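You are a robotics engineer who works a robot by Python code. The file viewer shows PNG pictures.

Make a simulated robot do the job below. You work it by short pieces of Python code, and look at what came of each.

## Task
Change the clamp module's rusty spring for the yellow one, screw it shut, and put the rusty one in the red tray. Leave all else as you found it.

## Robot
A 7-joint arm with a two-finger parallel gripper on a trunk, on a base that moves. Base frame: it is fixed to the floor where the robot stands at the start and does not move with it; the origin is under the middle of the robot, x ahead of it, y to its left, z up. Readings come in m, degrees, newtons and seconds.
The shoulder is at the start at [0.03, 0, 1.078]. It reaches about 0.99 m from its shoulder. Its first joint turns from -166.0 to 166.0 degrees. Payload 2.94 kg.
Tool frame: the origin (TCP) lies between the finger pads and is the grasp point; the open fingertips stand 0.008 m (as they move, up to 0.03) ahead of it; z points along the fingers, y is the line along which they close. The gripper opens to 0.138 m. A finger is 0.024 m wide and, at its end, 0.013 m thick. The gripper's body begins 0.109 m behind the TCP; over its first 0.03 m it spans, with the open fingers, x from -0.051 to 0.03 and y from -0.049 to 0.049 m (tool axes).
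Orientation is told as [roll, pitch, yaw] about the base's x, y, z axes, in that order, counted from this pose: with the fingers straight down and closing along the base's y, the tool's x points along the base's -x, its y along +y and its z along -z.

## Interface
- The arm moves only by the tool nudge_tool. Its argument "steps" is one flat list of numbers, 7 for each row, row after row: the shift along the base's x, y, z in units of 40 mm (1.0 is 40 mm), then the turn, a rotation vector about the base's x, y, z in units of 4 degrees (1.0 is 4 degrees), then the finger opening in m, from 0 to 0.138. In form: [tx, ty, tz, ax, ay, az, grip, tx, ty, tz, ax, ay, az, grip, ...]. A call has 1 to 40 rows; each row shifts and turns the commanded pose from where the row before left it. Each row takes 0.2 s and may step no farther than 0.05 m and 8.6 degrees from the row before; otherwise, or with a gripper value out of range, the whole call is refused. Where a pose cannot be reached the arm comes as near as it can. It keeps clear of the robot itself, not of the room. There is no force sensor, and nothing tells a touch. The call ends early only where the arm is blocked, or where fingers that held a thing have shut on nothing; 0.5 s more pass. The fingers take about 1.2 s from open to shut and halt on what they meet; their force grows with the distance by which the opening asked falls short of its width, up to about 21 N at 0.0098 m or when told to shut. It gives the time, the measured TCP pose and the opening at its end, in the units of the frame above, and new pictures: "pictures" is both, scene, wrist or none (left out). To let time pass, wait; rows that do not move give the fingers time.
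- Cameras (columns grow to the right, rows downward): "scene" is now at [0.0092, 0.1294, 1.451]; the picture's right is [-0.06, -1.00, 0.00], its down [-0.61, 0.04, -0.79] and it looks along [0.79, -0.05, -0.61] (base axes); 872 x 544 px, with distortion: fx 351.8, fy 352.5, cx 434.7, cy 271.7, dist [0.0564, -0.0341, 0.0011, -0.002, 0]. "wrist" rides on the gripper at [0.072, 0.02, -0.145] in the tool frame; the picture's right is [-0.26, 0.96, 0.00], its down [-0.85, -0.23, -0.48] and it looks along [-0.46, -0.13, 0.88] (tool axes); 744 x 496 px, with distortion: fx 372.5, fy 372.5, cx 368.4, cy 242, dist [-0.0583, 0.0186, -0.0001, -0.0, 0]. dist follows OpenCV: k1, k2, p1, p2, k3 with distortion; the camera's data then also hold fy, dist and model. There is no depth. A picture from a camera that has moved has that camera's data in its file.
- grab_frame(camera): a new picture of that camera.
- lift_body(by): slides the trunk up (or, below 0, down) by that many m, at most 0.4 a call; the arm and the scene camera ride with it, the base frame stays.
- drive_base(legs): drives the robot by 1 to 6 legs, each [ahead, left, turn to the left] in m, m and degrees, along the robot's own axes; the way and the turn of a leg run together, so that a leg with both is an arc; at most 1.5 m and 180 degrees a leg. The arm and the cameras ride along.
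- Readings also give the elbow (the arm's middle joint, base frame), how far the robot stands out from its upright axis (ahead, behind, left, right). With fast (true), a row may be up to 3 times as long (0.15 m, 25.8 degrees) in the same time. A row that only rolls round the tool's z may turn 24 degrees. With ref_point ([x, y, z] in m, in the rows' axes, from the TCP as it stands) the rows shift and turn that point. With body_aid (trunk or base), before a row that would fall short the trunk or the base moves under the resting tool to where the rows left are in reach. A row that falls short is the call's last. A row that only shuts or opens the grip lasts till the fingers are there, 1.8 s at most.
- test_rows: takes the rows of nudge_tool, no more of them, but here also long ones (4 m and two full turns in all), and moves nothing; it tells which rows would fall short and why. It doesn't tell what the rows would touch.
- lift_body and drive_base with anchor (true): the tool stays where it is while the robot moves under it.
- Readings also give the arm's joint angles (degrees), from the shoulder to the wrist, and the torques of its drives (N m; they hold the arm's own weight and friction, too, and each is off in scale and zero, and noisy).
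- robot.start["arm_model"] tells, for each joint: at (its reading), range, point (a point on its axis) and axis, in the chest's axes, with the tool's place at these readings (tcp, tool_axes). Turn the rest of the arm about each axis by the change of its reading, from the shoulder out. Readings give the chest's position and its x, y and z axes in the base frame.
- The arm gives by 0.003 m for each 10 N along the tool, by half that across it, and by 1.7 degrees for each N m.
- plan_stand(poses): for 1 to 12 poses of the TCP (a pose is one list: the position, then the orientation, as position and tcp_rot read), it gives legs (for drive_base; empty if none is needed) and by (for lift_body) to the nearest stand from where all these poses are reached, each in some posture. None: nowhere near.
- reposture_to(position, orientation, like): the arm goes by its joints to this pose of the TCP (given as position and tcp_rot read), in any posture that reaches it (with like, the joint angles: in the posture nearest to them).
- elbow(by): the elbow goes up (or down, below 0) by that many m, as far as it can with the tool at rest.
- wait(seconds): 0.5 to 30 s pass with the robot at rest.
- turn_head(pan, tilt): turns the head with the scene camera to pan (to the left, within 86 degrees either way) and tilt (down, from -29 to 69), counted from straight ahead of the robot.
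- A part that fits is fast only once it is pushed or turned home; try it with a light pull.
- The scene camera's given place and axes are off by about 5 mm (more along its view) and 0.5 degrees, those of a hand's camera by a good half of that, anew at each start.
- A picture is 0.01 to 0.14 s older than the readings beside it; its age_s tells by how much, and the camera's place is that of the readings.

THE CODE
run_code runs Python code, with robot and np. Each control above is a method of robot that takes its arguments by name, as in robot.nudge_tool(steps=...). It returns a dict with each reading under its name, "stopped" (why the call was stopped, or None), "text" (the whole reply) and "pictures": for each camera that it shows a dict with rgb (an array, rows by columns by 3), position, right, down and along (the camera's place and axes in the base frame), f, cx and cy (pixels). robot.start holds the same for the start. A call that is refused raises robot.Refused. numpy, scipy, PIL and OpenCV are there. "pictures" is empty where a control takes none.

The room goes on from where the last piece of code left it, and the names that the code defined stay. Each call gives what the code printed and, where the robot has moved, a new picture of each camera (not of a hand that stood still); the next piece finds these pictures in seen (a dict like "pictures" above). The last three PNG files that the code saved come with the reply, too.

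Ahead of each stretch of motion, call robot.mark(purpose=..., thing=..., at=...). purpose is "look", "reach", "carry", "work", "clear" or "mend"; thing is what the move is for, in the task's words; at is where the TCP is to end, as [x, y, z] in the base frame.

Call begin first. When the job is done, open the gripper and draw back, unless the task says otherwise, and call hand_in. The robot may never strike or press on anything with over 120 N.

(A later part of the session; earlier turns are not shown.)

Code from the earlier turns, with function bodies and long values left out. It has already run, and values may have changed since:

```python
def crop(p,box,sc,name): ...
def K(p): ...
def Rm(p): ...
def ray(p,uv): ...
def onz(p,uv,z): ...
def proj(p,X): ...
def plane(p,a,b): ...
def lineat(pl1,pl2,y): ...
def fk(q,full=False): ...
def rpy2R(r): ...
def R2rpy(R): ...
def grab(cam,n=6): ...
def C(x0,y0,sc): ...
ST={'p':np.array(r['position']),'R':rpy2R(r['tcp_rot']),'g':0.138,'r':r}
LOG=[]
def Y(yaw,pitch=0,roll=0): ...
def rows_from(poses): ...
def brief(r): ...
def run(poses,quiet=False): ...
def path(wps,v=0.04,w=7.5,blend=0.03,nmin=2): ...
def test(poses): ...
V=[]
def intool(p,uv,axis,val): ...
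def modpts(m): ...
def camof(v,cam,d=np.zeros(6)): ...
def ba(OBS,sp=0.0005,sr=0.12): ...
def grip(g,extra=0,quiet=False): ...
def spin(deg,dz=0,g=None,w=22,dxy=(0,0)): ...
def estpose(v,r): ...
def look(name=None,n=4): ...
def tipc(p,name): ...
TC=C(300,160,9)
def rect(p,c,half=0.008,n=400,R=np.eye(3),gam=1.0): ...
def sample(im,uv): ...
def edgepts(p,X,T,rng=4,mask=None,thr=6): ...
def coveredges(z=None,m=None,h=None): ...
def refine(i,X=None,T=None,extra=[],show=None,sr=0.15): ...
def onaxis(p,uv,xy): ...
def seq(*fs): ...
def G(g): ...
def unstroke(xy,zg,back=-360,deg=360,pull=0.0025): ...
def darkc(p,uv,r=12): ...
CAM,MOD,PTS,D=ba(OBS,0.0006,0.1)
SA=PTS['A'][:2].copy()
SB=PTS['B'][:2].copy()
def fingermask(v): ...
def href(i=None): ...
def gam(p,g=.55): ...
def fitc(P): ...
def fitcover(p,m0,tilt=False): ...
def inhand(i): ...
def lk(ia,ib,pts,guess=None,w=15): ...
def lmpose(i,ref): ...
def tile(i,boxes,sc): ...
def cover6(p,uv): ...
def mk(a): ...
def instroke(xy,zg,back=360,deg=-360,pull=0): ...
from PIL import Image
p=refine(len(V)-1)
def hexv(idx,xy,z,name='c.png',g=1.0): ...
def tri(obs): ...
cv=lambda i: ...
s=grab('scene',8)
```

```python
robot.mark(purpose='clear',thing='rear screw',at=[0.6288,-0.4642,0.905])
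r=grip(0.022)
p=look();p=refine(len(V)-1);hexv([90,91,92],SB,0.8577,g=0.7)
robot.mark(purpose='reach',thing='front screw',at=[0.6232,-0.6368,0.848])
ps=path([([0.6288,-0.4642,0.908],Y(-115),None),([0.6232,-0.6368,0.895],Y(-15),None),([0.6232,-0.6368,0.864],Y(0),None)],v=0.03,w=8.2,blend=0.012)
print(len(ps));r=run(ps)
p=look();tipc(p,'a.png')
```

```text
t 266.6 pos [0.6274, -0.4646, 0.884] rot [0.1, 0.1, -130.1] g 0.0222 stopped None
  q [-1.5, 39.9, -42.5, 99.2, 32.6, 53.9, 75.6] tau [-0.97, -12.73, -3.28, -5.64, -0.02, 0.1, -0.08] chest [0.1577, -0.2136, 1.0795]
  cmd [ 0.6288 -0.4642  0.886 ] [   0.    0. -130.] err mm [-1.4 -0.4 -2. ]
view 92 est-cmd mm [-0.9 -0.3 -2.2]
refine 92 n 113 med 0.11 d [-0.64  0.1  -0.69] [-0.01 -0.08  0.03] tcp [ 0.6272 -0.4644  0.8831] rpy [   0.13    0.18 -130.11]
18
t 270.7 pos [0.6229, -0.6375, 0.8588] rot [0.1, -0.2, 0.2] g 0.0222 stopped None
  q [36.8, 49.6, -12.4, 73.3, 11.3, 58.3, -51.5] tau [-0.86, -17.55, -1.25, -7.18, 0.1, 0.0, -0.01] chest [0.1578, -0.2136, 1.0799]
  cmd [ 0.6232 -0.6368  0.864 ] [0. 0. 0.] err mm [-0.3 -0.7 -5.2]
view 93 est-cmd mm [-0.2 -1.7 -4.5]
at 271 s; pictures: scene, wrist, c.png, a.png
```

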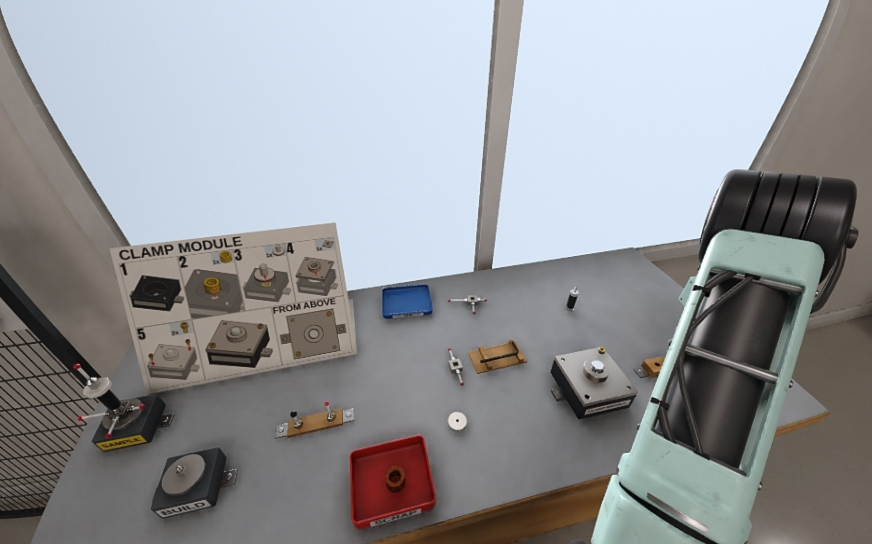

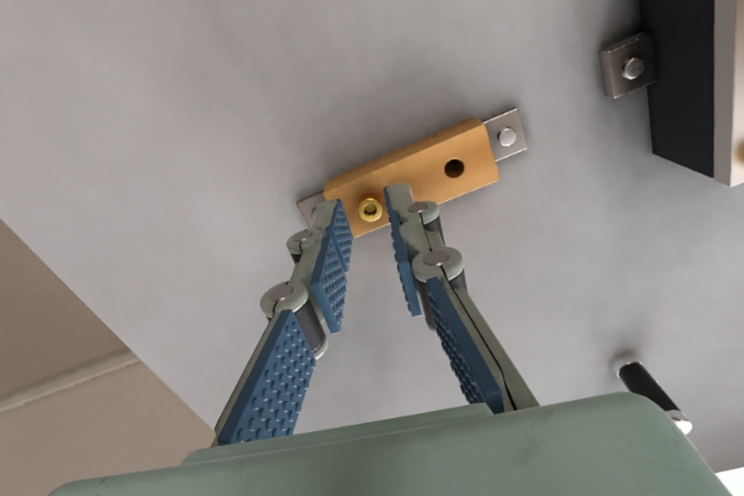

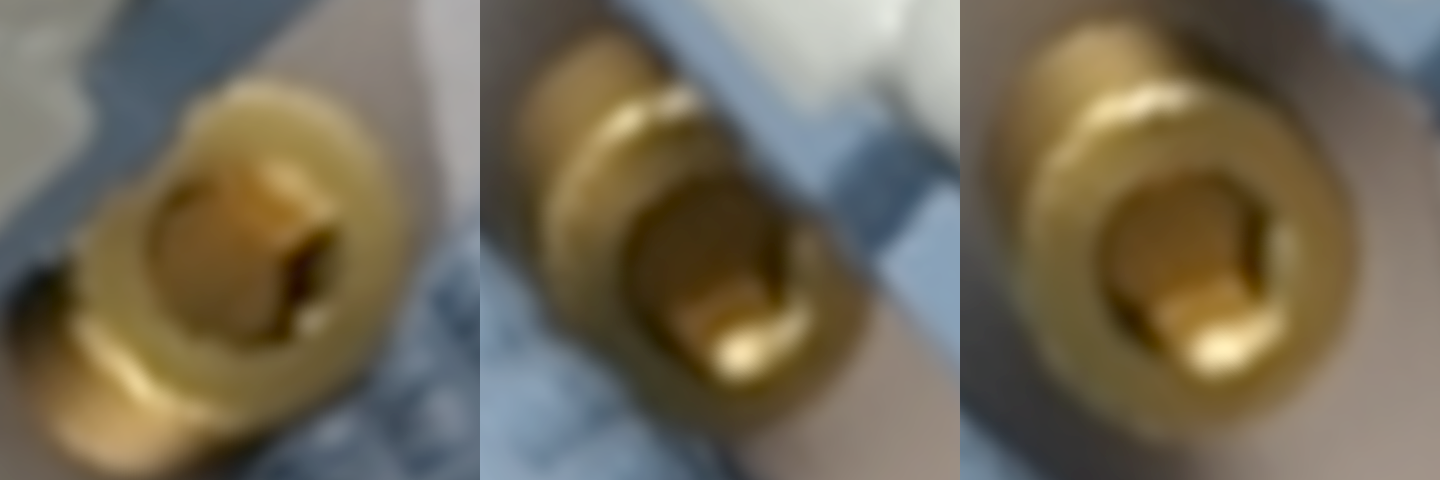

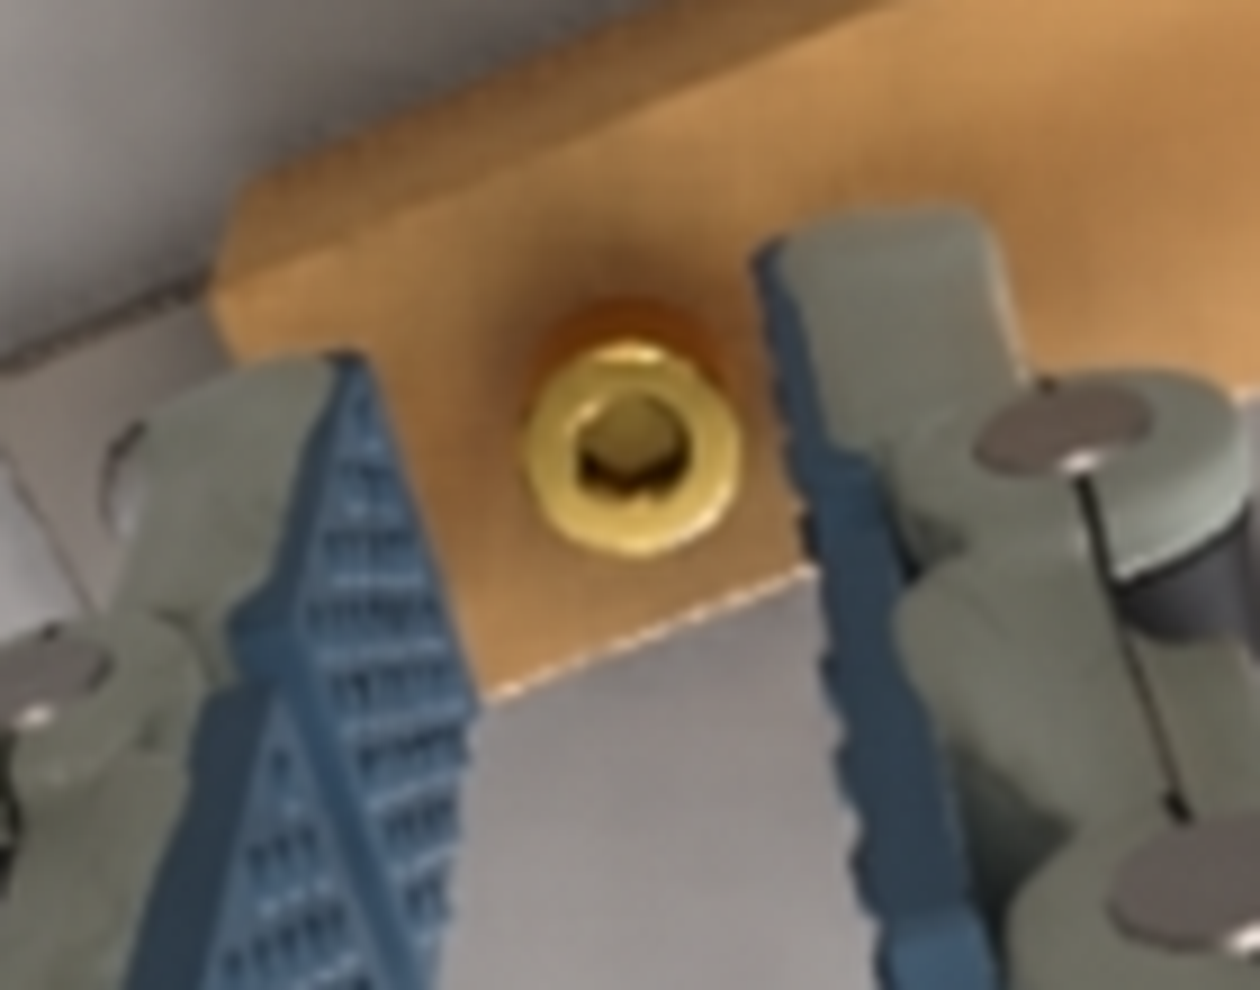

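```python
print(onz(p,TC(633,452),0.8245),p['tp'],intool(p,TC(633,452),2,p['tp'][2]-0.8245))
ST['p']=ST['p']+np.array([0,-0.0005,-0.0035])
r=run(path([([0.6232,-0.6367,0.8485],None,None)],v=0.003))
p=look();tipc(p,'a.png')
```

```text
[ 0.6233 -0.6372  0.8245] [ 0.623  -0.6385  0.8595] [-0.0002  0.0012  0.035 ]
t 272.2 pos [0.6226, -0.6361, 0.8502] rot [0.1, -0.2, 0.1] g 0.0222 stopped None
  q [36.7, 50.1, -12.2, 74.1, 11.4, 56.9, -51.4] tau [-1.18, -16.1, -1.27, -6.74, -0.01, -0.09, 0.02] chest [0.1578, -0.2134, 1.08]
  cmd [ 0.6232 -0.6367  0.8485] [0. 0. 0.] err mm [-0.6  0.6  1.7]
view 94 est-cmd mm [-0.6 -0.1  1.4]
at 272 s; pictures: scene, wrist, a.png
```

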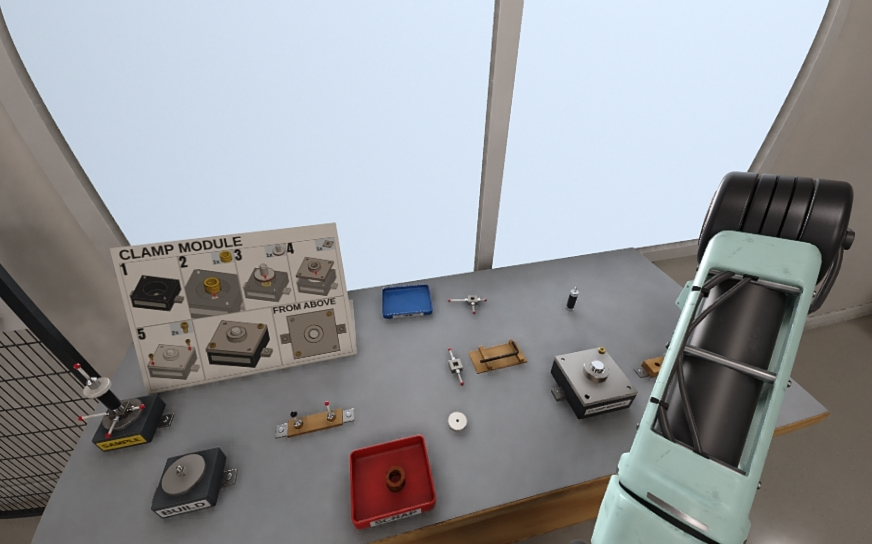

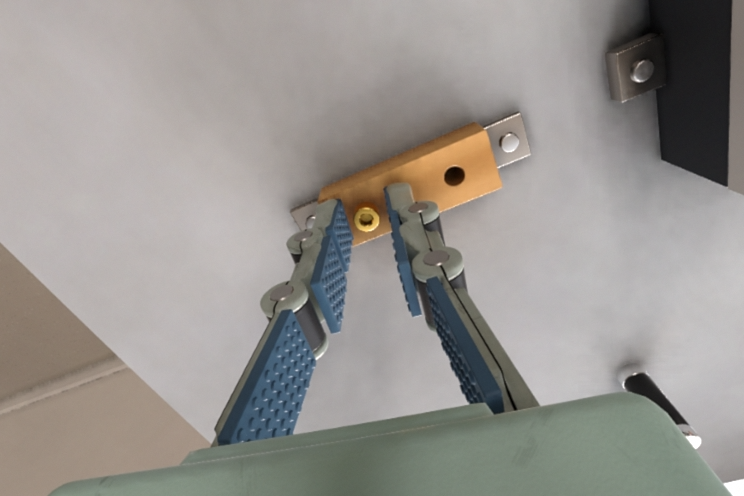

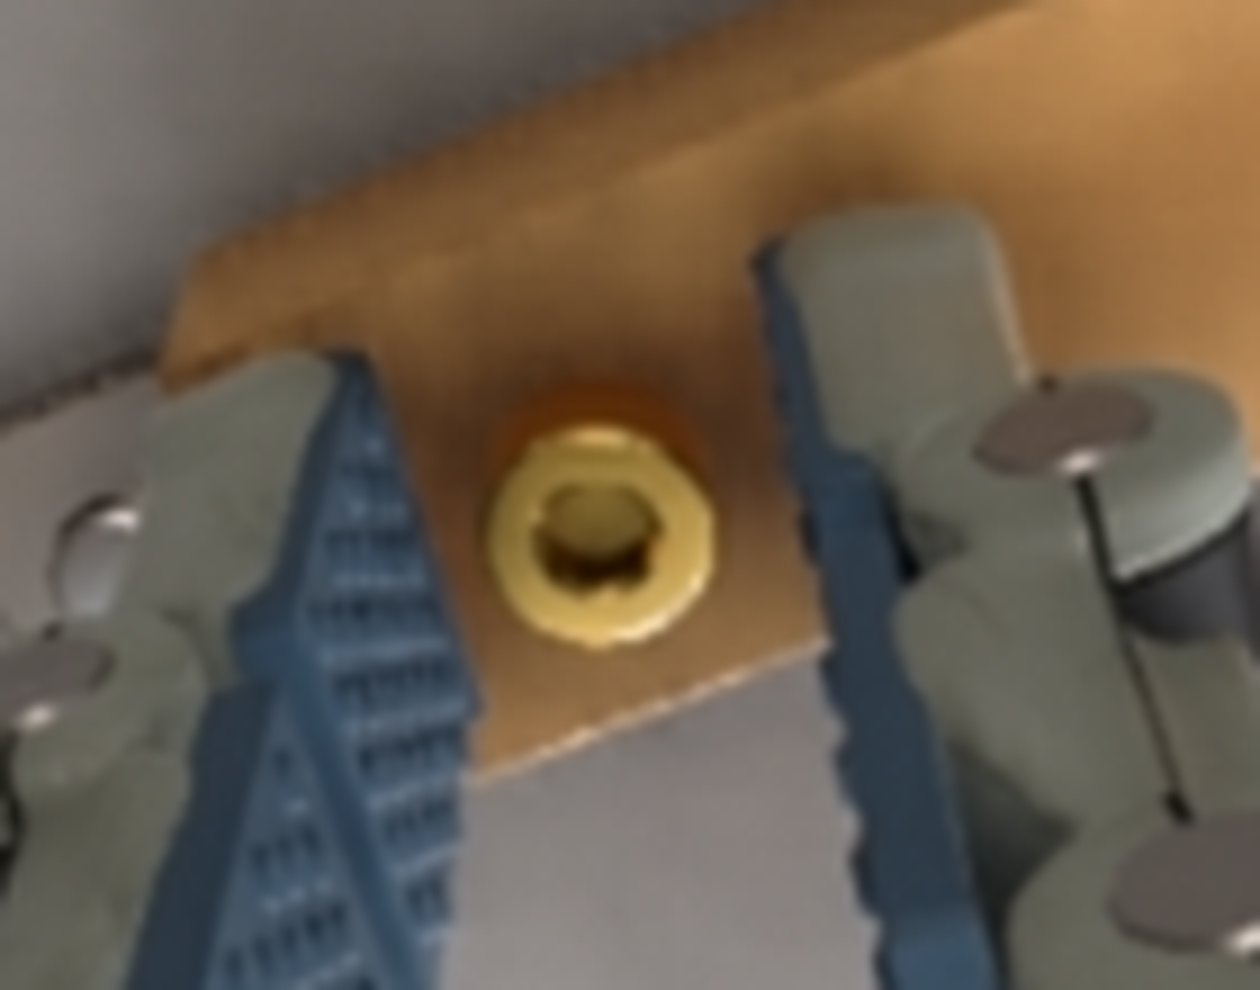

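```python
print(intool(p,TC(601,536),2,p['tp'][2]-0.8245))
r=run(seq(lambda:path([(ST['p']+[0.0006,-0.0003,-0.0012],None,None)],v=0.003),G(0.0)))
p=look();tipc(p,'a.png');print(p['tp'])
```

```text
[-0.0006 -0.0008  0.0254]
t 273.6 pos [0.6226, -0.6367, 0.8478] rot [0.0, 0.0, 0.2] g 0.0126 stopped None
  q [36.6, 50.4, -12.3, 73.7, 11.3, 57.0, -51.2] tau [-0.87, -16.02, -0.97, -6.37, 0.19, -0.12, -0.07] chest [0.1576, -0.2133, 1.0799]
  cmd [ 0.6238 -0.637   0.8473] [0. 0. 0.] err mm [-1.2  0.3  0.5]
view 95 est-cmd mm [-0.5 -0.   0.7]
[ 0.6233 -0.637   0.848 ]
at 274 s; pictures: scene, wrist, a.png
```

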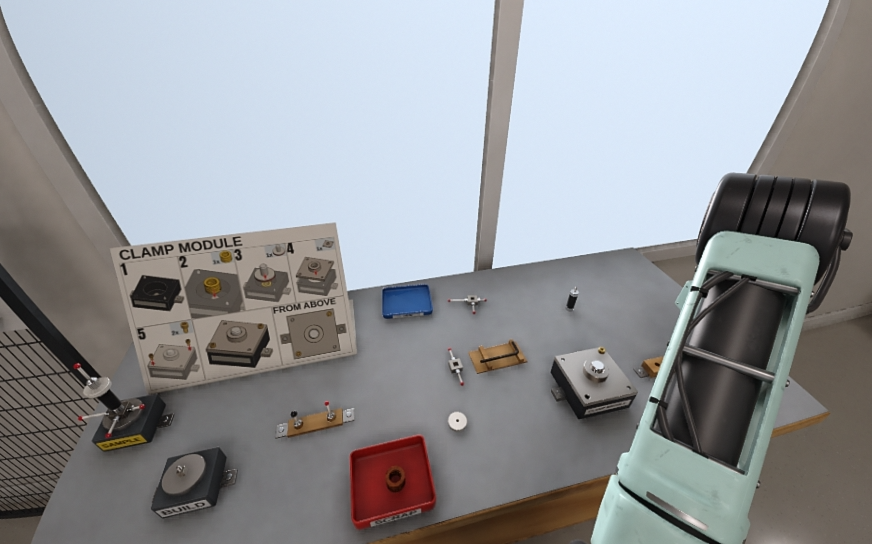

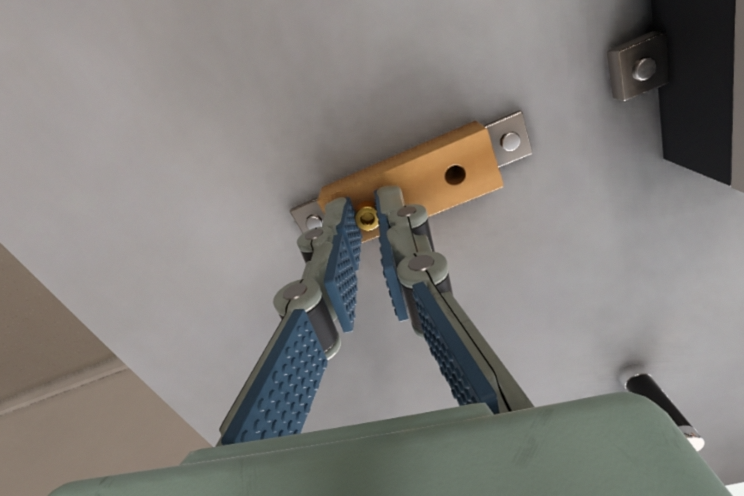

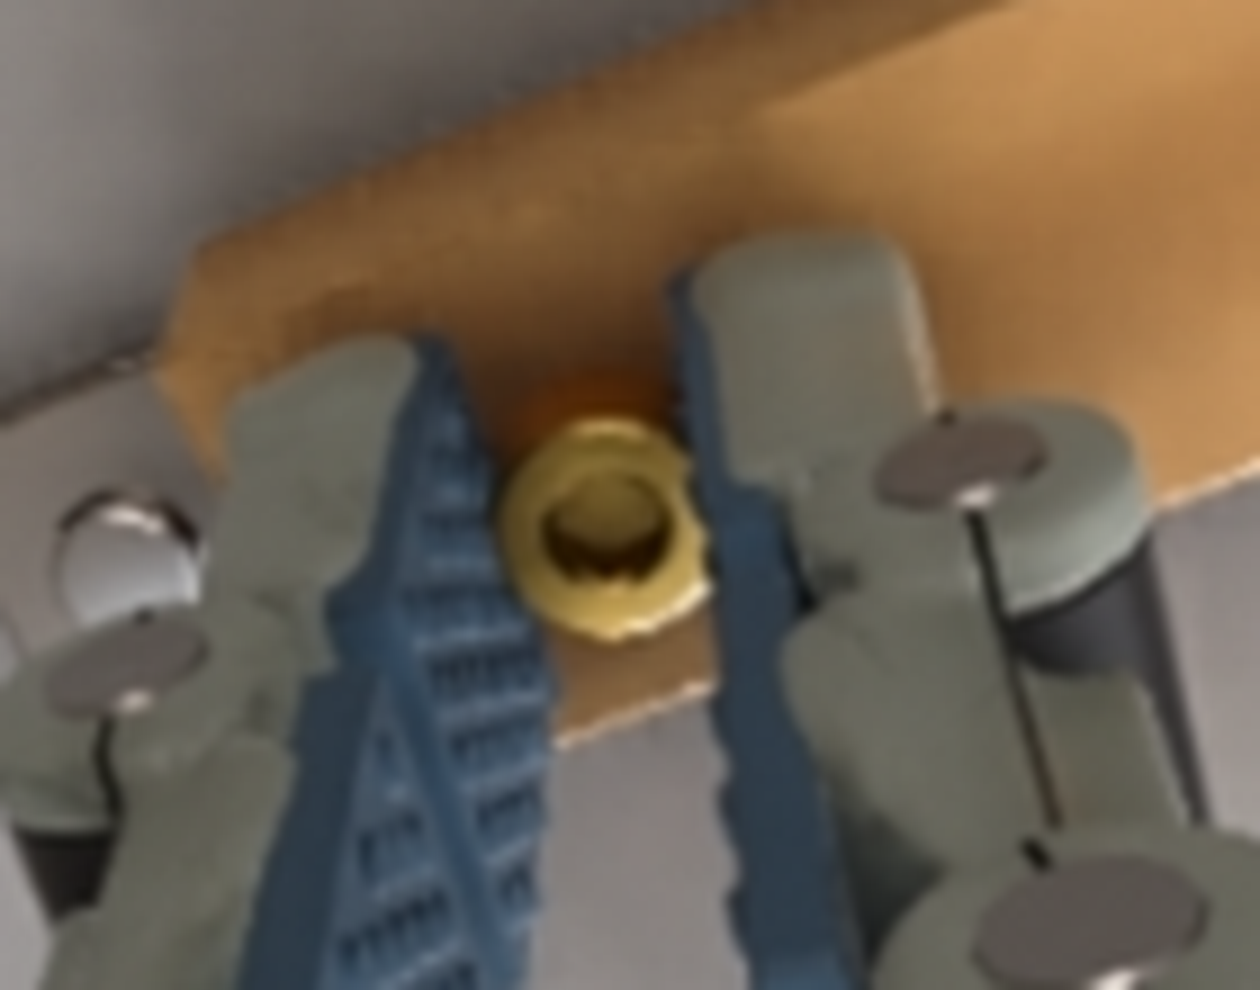

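```python
robot.mark(purpose='carry',thing='front screw',at=[0.5277,-0.3915,0.887])
p0=ST['p'].copy()
lift=lambda:[(p0+[-0.0003,0,dz],ST['R'],0.0) for dz in (0.002,0.006,0.012,0.019,0.027)]
ps=seq(lift,lambda:path([([0.621,-0.630,0.925],Y(15),None),([0.5279,-0.3915,0.935],Y(135),None),([0.5279,-0.3915,0.915],Y(145),None)],v=0.03,w=8.2,blend=0.025),lambda:path([([0.5279,-0.3915,0.907],None,None)],v=0.004))
print(len(ps));test(ps)
r=run(ps)
p=look();tipc(p,'a.png');p=refine(len(V)-1)
uv=proj(p,[SA[0],SA[1],0.8502])[0];print('hole crop',(uv-[300,160]+.5)*9)
```

```text
30
every row is in reach
t 280.0 pos [0.5271, -0.3912, 0.9065] rot [0.0, -0.1, 145.1] g 0.0126 stopped None
  q [44.9, 15.8, 19.6, 123.4, -7.7, 42.0, -165.5] tau [-0.68, -9.13, 0.47, -6.55, -0.05, 0.1, -0.03] chest [0.158, -0.2136, 1.0799]
  cmd [ 0.5279 -0.3915  0.907 ] [  0.   0. 145.] err mm [-0.8  0.3 -0.5]
view 96 est-cmd mm [ 0.1 -0.1 -0.6]
refine 96 n 88 med 0.25 d [-0.54 -0.45 -0.12] [0.01 0.04 0.08] tcp [ 0.5275 -0.392   0.9063] rpy [ -0.01  -0.13 145.1 ]
hole crop [604.7767 323.0571]
at 280 s; pictures: scene, wrist, a.png
```

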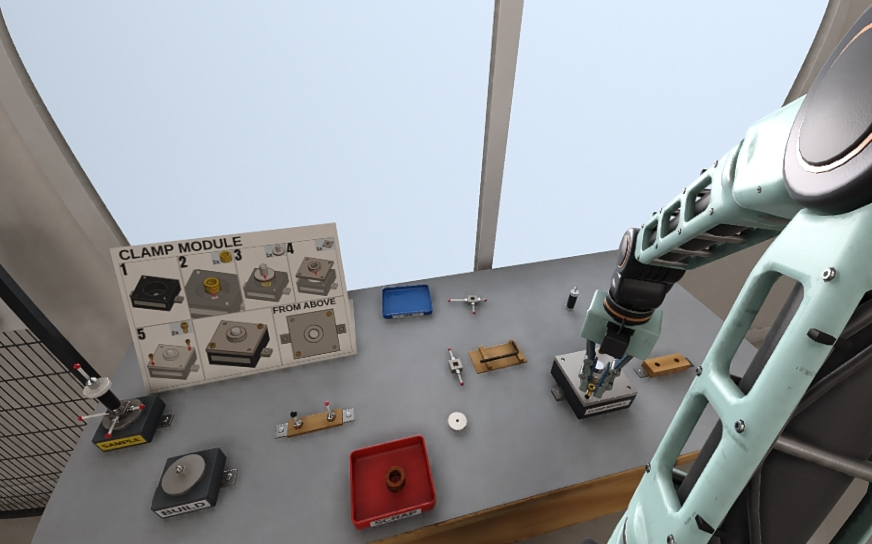

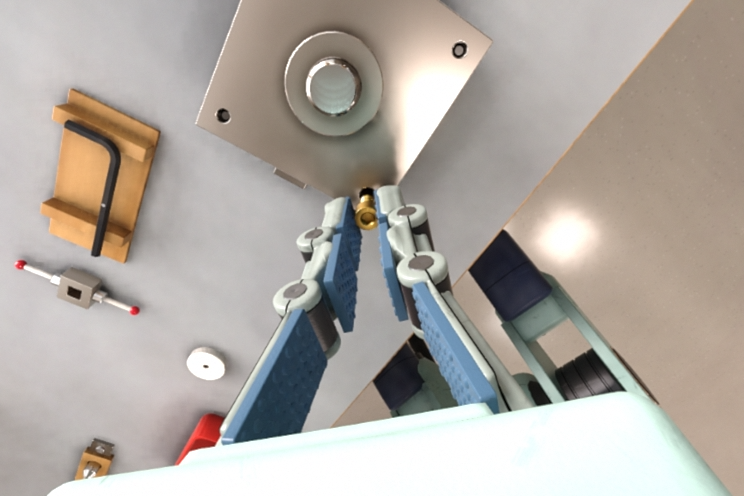

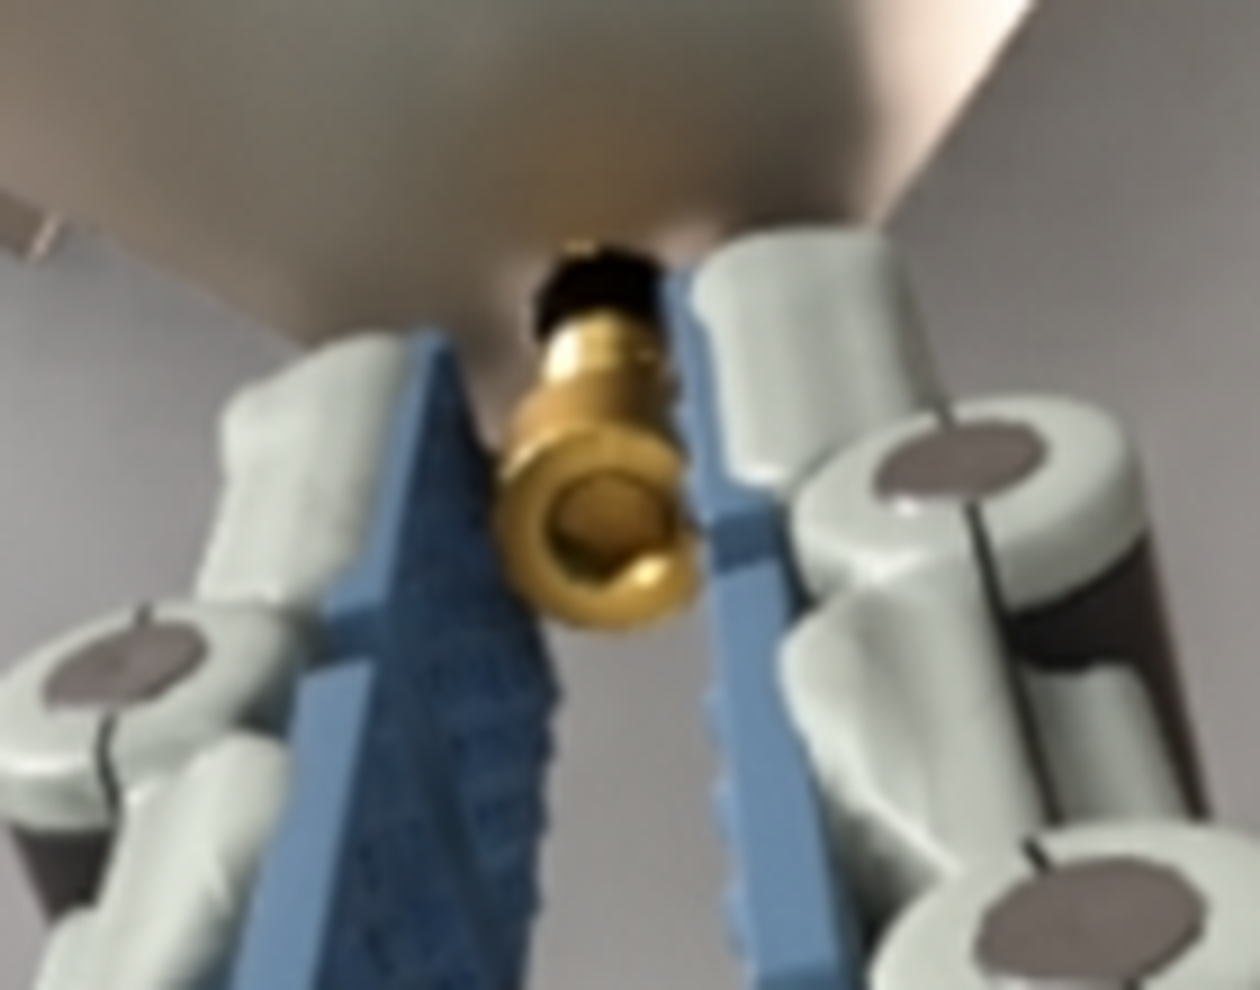

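```python
print(intool(p,TC(603,316),2,p['tp'][2]-0.8502),intool(p,TC(603,367),2,0.0475))
r=run(path([([0.5280,-0.3915,0.8935],None,None)],v=0.003))
p=look();tipc(p,'b.png');p=refine(len(V)-1)
a=V[-1]['rgb'][208:232,355:378].astype(float).mean(2);b=V[-2]['rgb'][208:232,355:378].astype(float).mean(2)
cc=np.corrcoef(a.ravel(),b.ravel())[0,1];print('head unchanged corr',cc)
if p['tp'][2]<0.8953 and cc>0.9:
    r=run(path([([0.5279,-0.3915,0.8860],None,None)],v=0.002))
    p=look();tipc(p,'a.png');p=refine(len(V)-1)
    test(spin(-360,dz=-0.00125,w=18))
```

```text
[ 0.0005 -0.0005  0.0561] [ 0.0005 -0.0004  0.0475]
t 281.5 pos [0.5294, -0.3899, 0.8939] rot [0.1, -0.1, 145.2] g 0.0126 stopped None
  q [44.3, 17.4, 19.2, 124.0, -8.7, 40.0, -164.5] tau [-1.23, -9.37, 0.46, -6.02, -0.08, 0.02, 0.01] chest [0.158, -0.2136, 1.0799]
  cmd [ 0.528  -0.3915  0.8935] [  0.   0. 145.] err mm [1.4 1.6 0.4]
view 97 est-cmd mm [1.3 1.2 0.6]
refine 97 n 87 med 0.23 d [-1.12 -0.54 -0.4 ] [0.   0.04 0.08] tcp [ 0.5282 -0.3909  0.8937] rpy [  0.13  -0.13 145.13]
head unchanged corr 0.9922467590012402
t 282.9 pos [0.5269, -0.3909, 0.8869] rot [0.1, -0.1, 145.0] g 0.0126 stopped None
  q [44.0, 18.3, 18.9, 124.2, -9.3, 39.0, -164.0] tau [-0.94, -7.53, 0.83, -5.99, 0.19, -0.47, -0.1] chest [0.1574, -0.2134, 1.08]
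  cmd [ 0.5279 -0.3915  0.886 ] [  0.   0. 145.] err mm [-1.   0.6  0.9]
view 98 est-cmd mm [-0.6  0.5  1. ]
refine 98 n 86 med 0.24 d [-0.26 -0.7   0.22] [-0.01  0.02  0.1 ] tcp [ 0.5271 -0.3917  0.8873] rpy [  0.14  -0.18 145.04]
every row is in reach
at 283 s; pictures: scene, wrist, b.png, a.png
```

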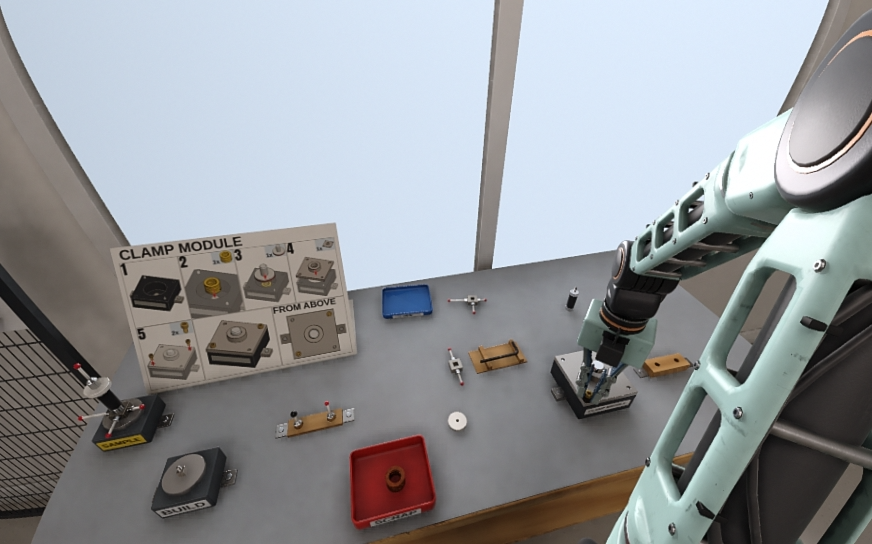

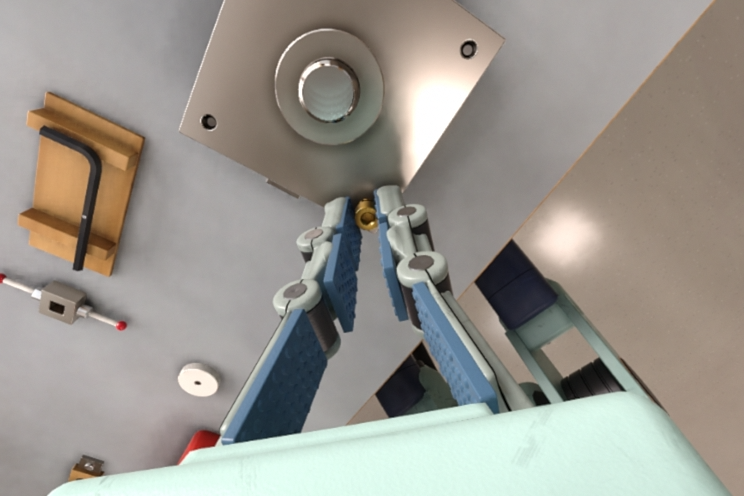

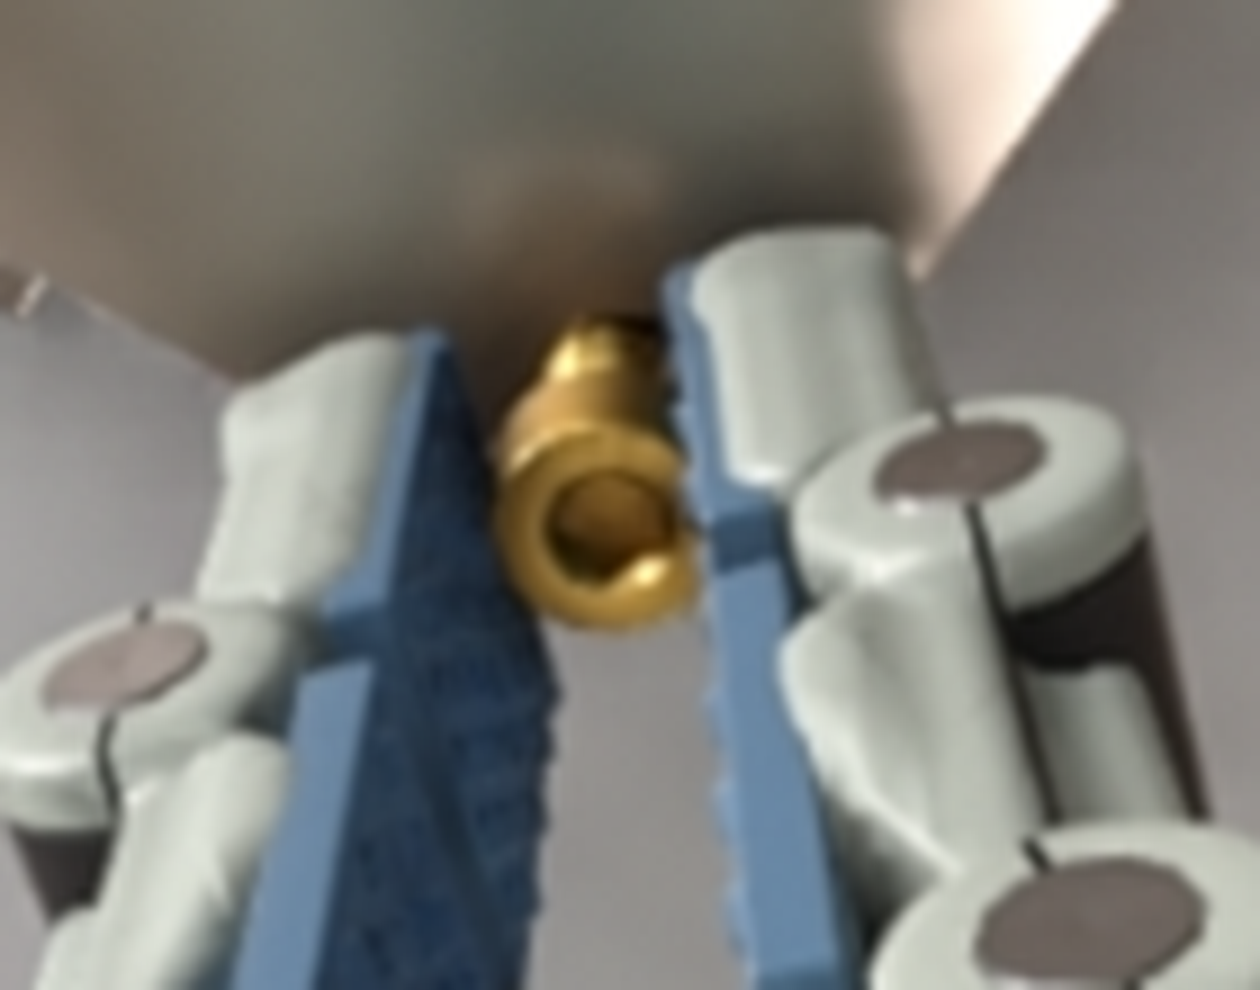

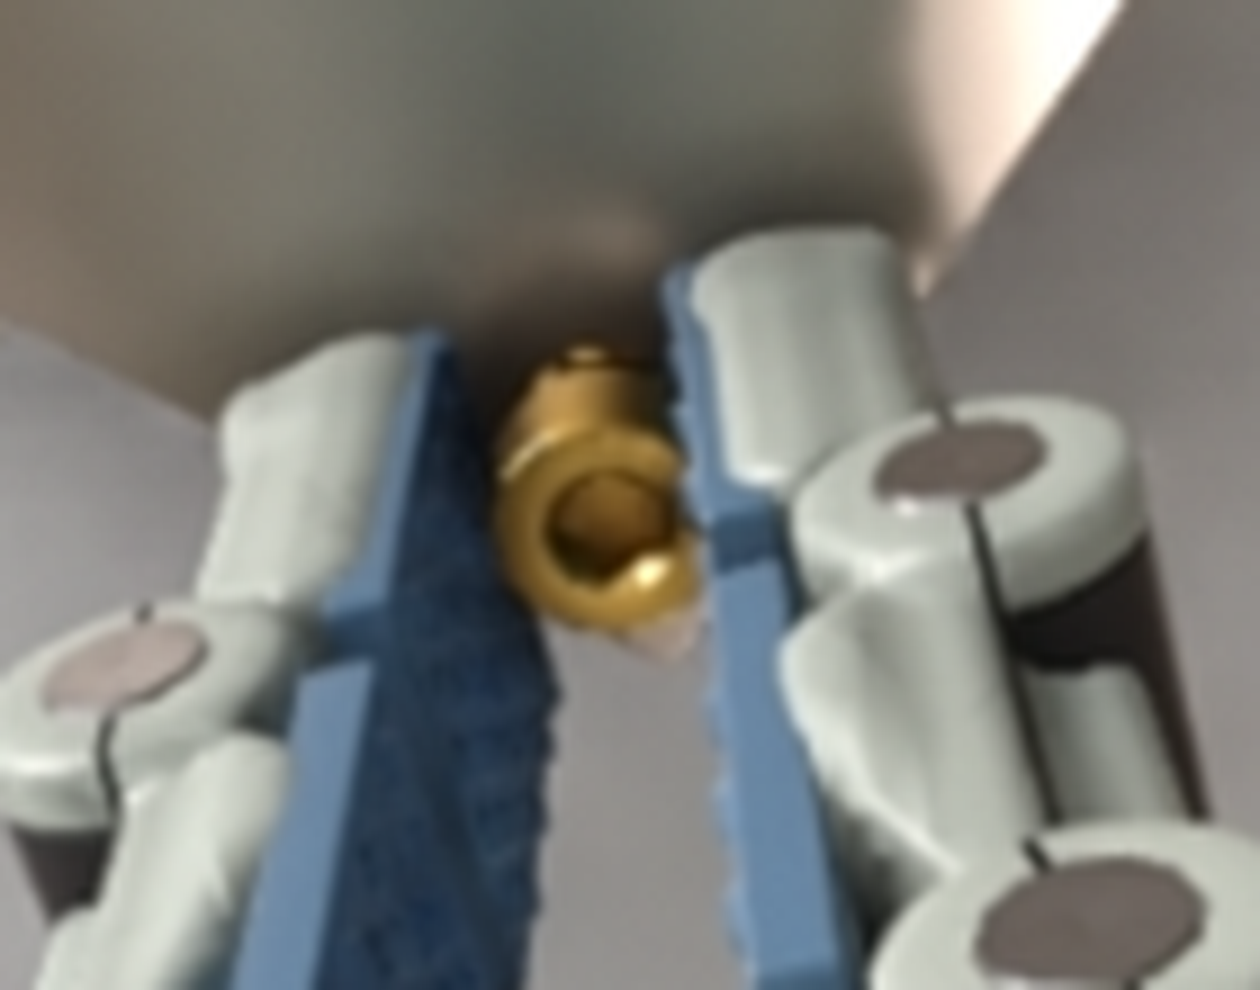

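```python
robot.mark(purpose='work',thing='front screw',at=[0.5277,-0.3915,0.882])
z0=p['tp'][2];print(onaxis(p,TC(608,528),SA))
r=run(spin(-360,dz=-0.00125,w=18))
p=look();tipc(p,'a.png');p=refine(len(V)-1);print('rise',(p['tp'][2]-z0)*1e3)
```

```text
(np.float64(0.86314), array([-0.36, -0.3 ]))
t 287.5 pos [0.5263, -0.3907, 0.8863] rot [0.0, -0.3, 145.0] g 0.0126 stopped None
  q [-23.0, 29.9, -59.6, 124.3, 36.8, 46.0, 154.2] tau [-1.94, -8.02, -2.37, -6.46, 0.8, 0.02, 0.0] chest [0.1577, -0.2136, 1.0798]
  cmd [ 0.5279 -0.3915  0.8848] [  0.   0. 145.] err mm [-1.6  0.8  1.5]
view 99 est-cmd mm [-1.   0.9  1.3]
refine 99 n 87 med 0.25 d [ 0.22 -1.25 -0.19] [-0.01  0.01  0.1 ] tcp [ 0.5271 -0.3918  0.8858] rpy [ -0.04  -0.22 145.14]
rise -1.4343228120561324
at 287 s; pictures: scene, wrist, a.png
```

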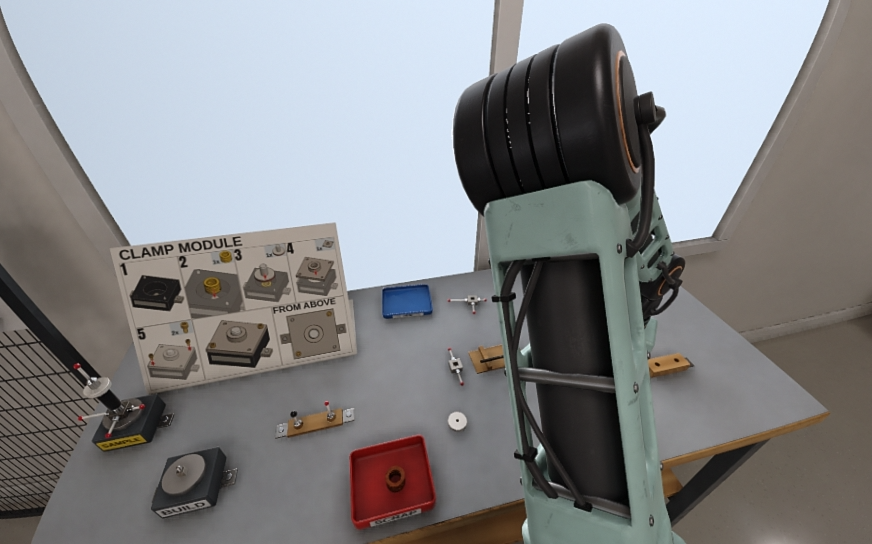

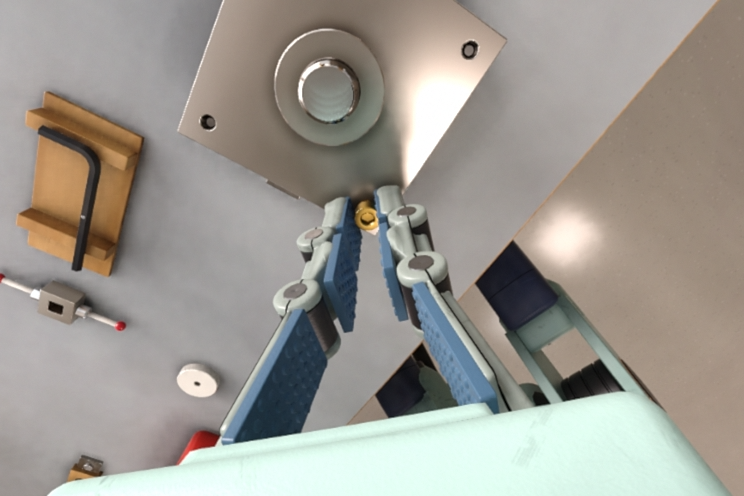

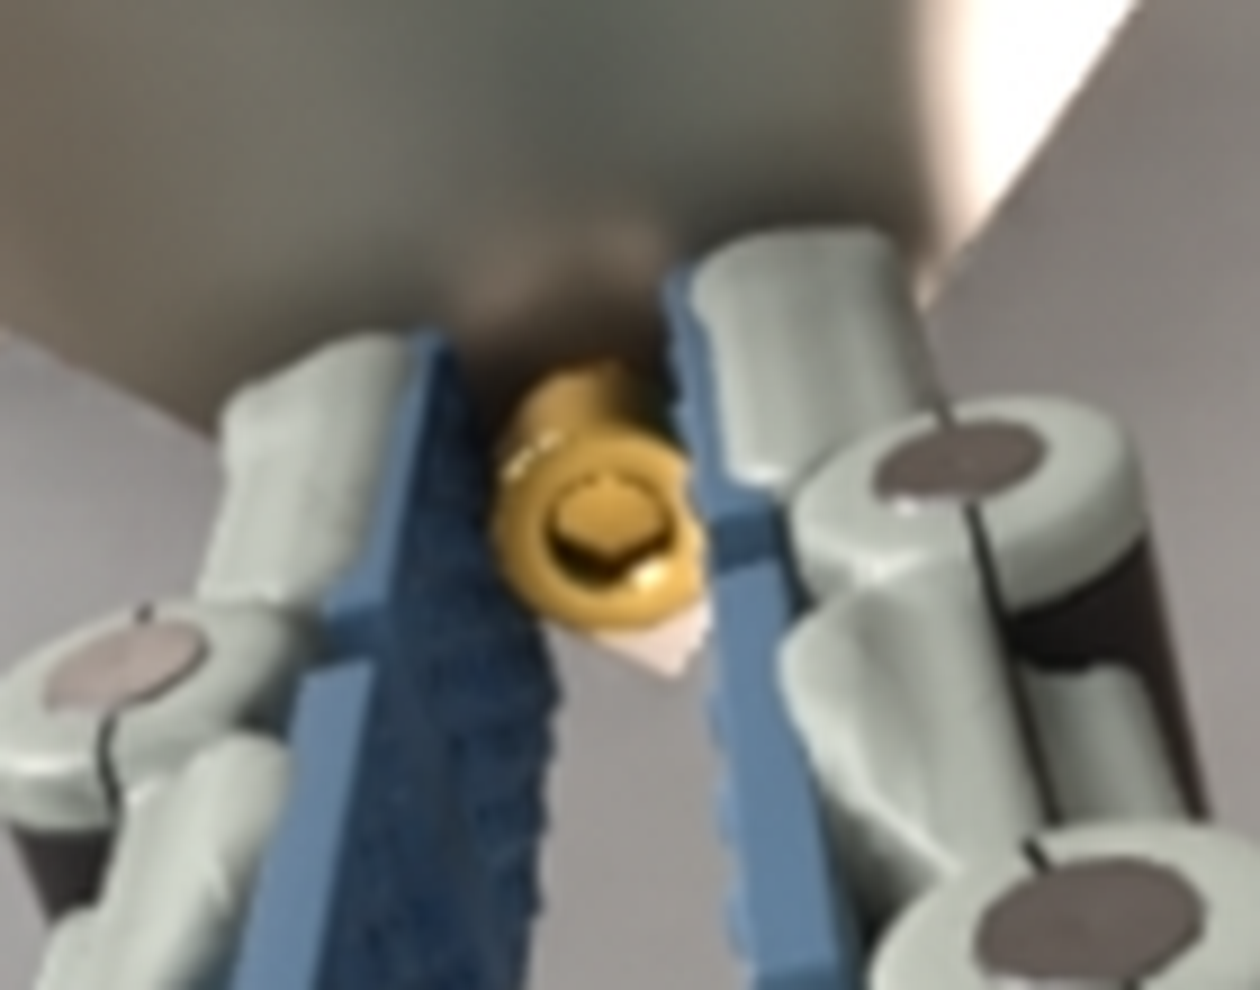

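```python
print(onaxis(p,TC(609,529),SA))
XA=(0.5279,-0.3915)
p0,p=instroke(XA,0.8860)
```

```text
(np.float64(0.86168), array([-0.4 , -0.33]))
t 292.2 pos [0.5262, -0.3906, 0.8864] rot [-0.1, 0.0, 144.9] g 0.0126 stopped None
  q [44.4, 18.2, 19.3, 124.6, -9.6, 38.6, -163.6] tau [-2.02, -9.72, 1.38, -6.23, 0.35, -0.12, -0.01] chest [0.1578, -0.2137, 1.0798]
  cmd [ 0.5279 -0.3915  0.886 ] [  0.   0. 145.] err mm [-1.7  0.9  0.4]
view 100 est-cmd mm [-0.8  0.4  0.4]
refine 100 n 87 med 0.24 d [-0.26 -0.64 -0.53] [-0.    0.04  0.04] tcp [ 0.5269 -0.3917  0.8858] rpy [ -0.03   0.01 144.95]
t 296.8 pos [0.5266, -0.3912, 0.8837] rot [-0.3, -0.1, 145.1] g 0.0126 stopped None
  q [-22.2, 29.5, -58.9, 124.5, 36.7, 45.6, 154.2] tau [-0.95, -7.52, -3.46, -6.24, 0.18, -0.31, -0.02] chest [0.1579, -0.214, 1.078]
  cmd [ 0.5279 -0.3915  0.8848] [  0.   0. 145.] err mm [-1.3  0.3 -1. ]
view 101 est-cmd mm [-1.2  0.1 -1. ]
refine 101 n 87 med 0.24 d [ 0.1  -0.45  0.87] [-0.01  0.    0.11] tcp [ 0.5268 -0.3919  0.8846] rpy [ -0.3   -0.1  145.11]
rise mm -1.2392451876739319
at 297 s; pictures: scene, wrist, b.png, a.png
```

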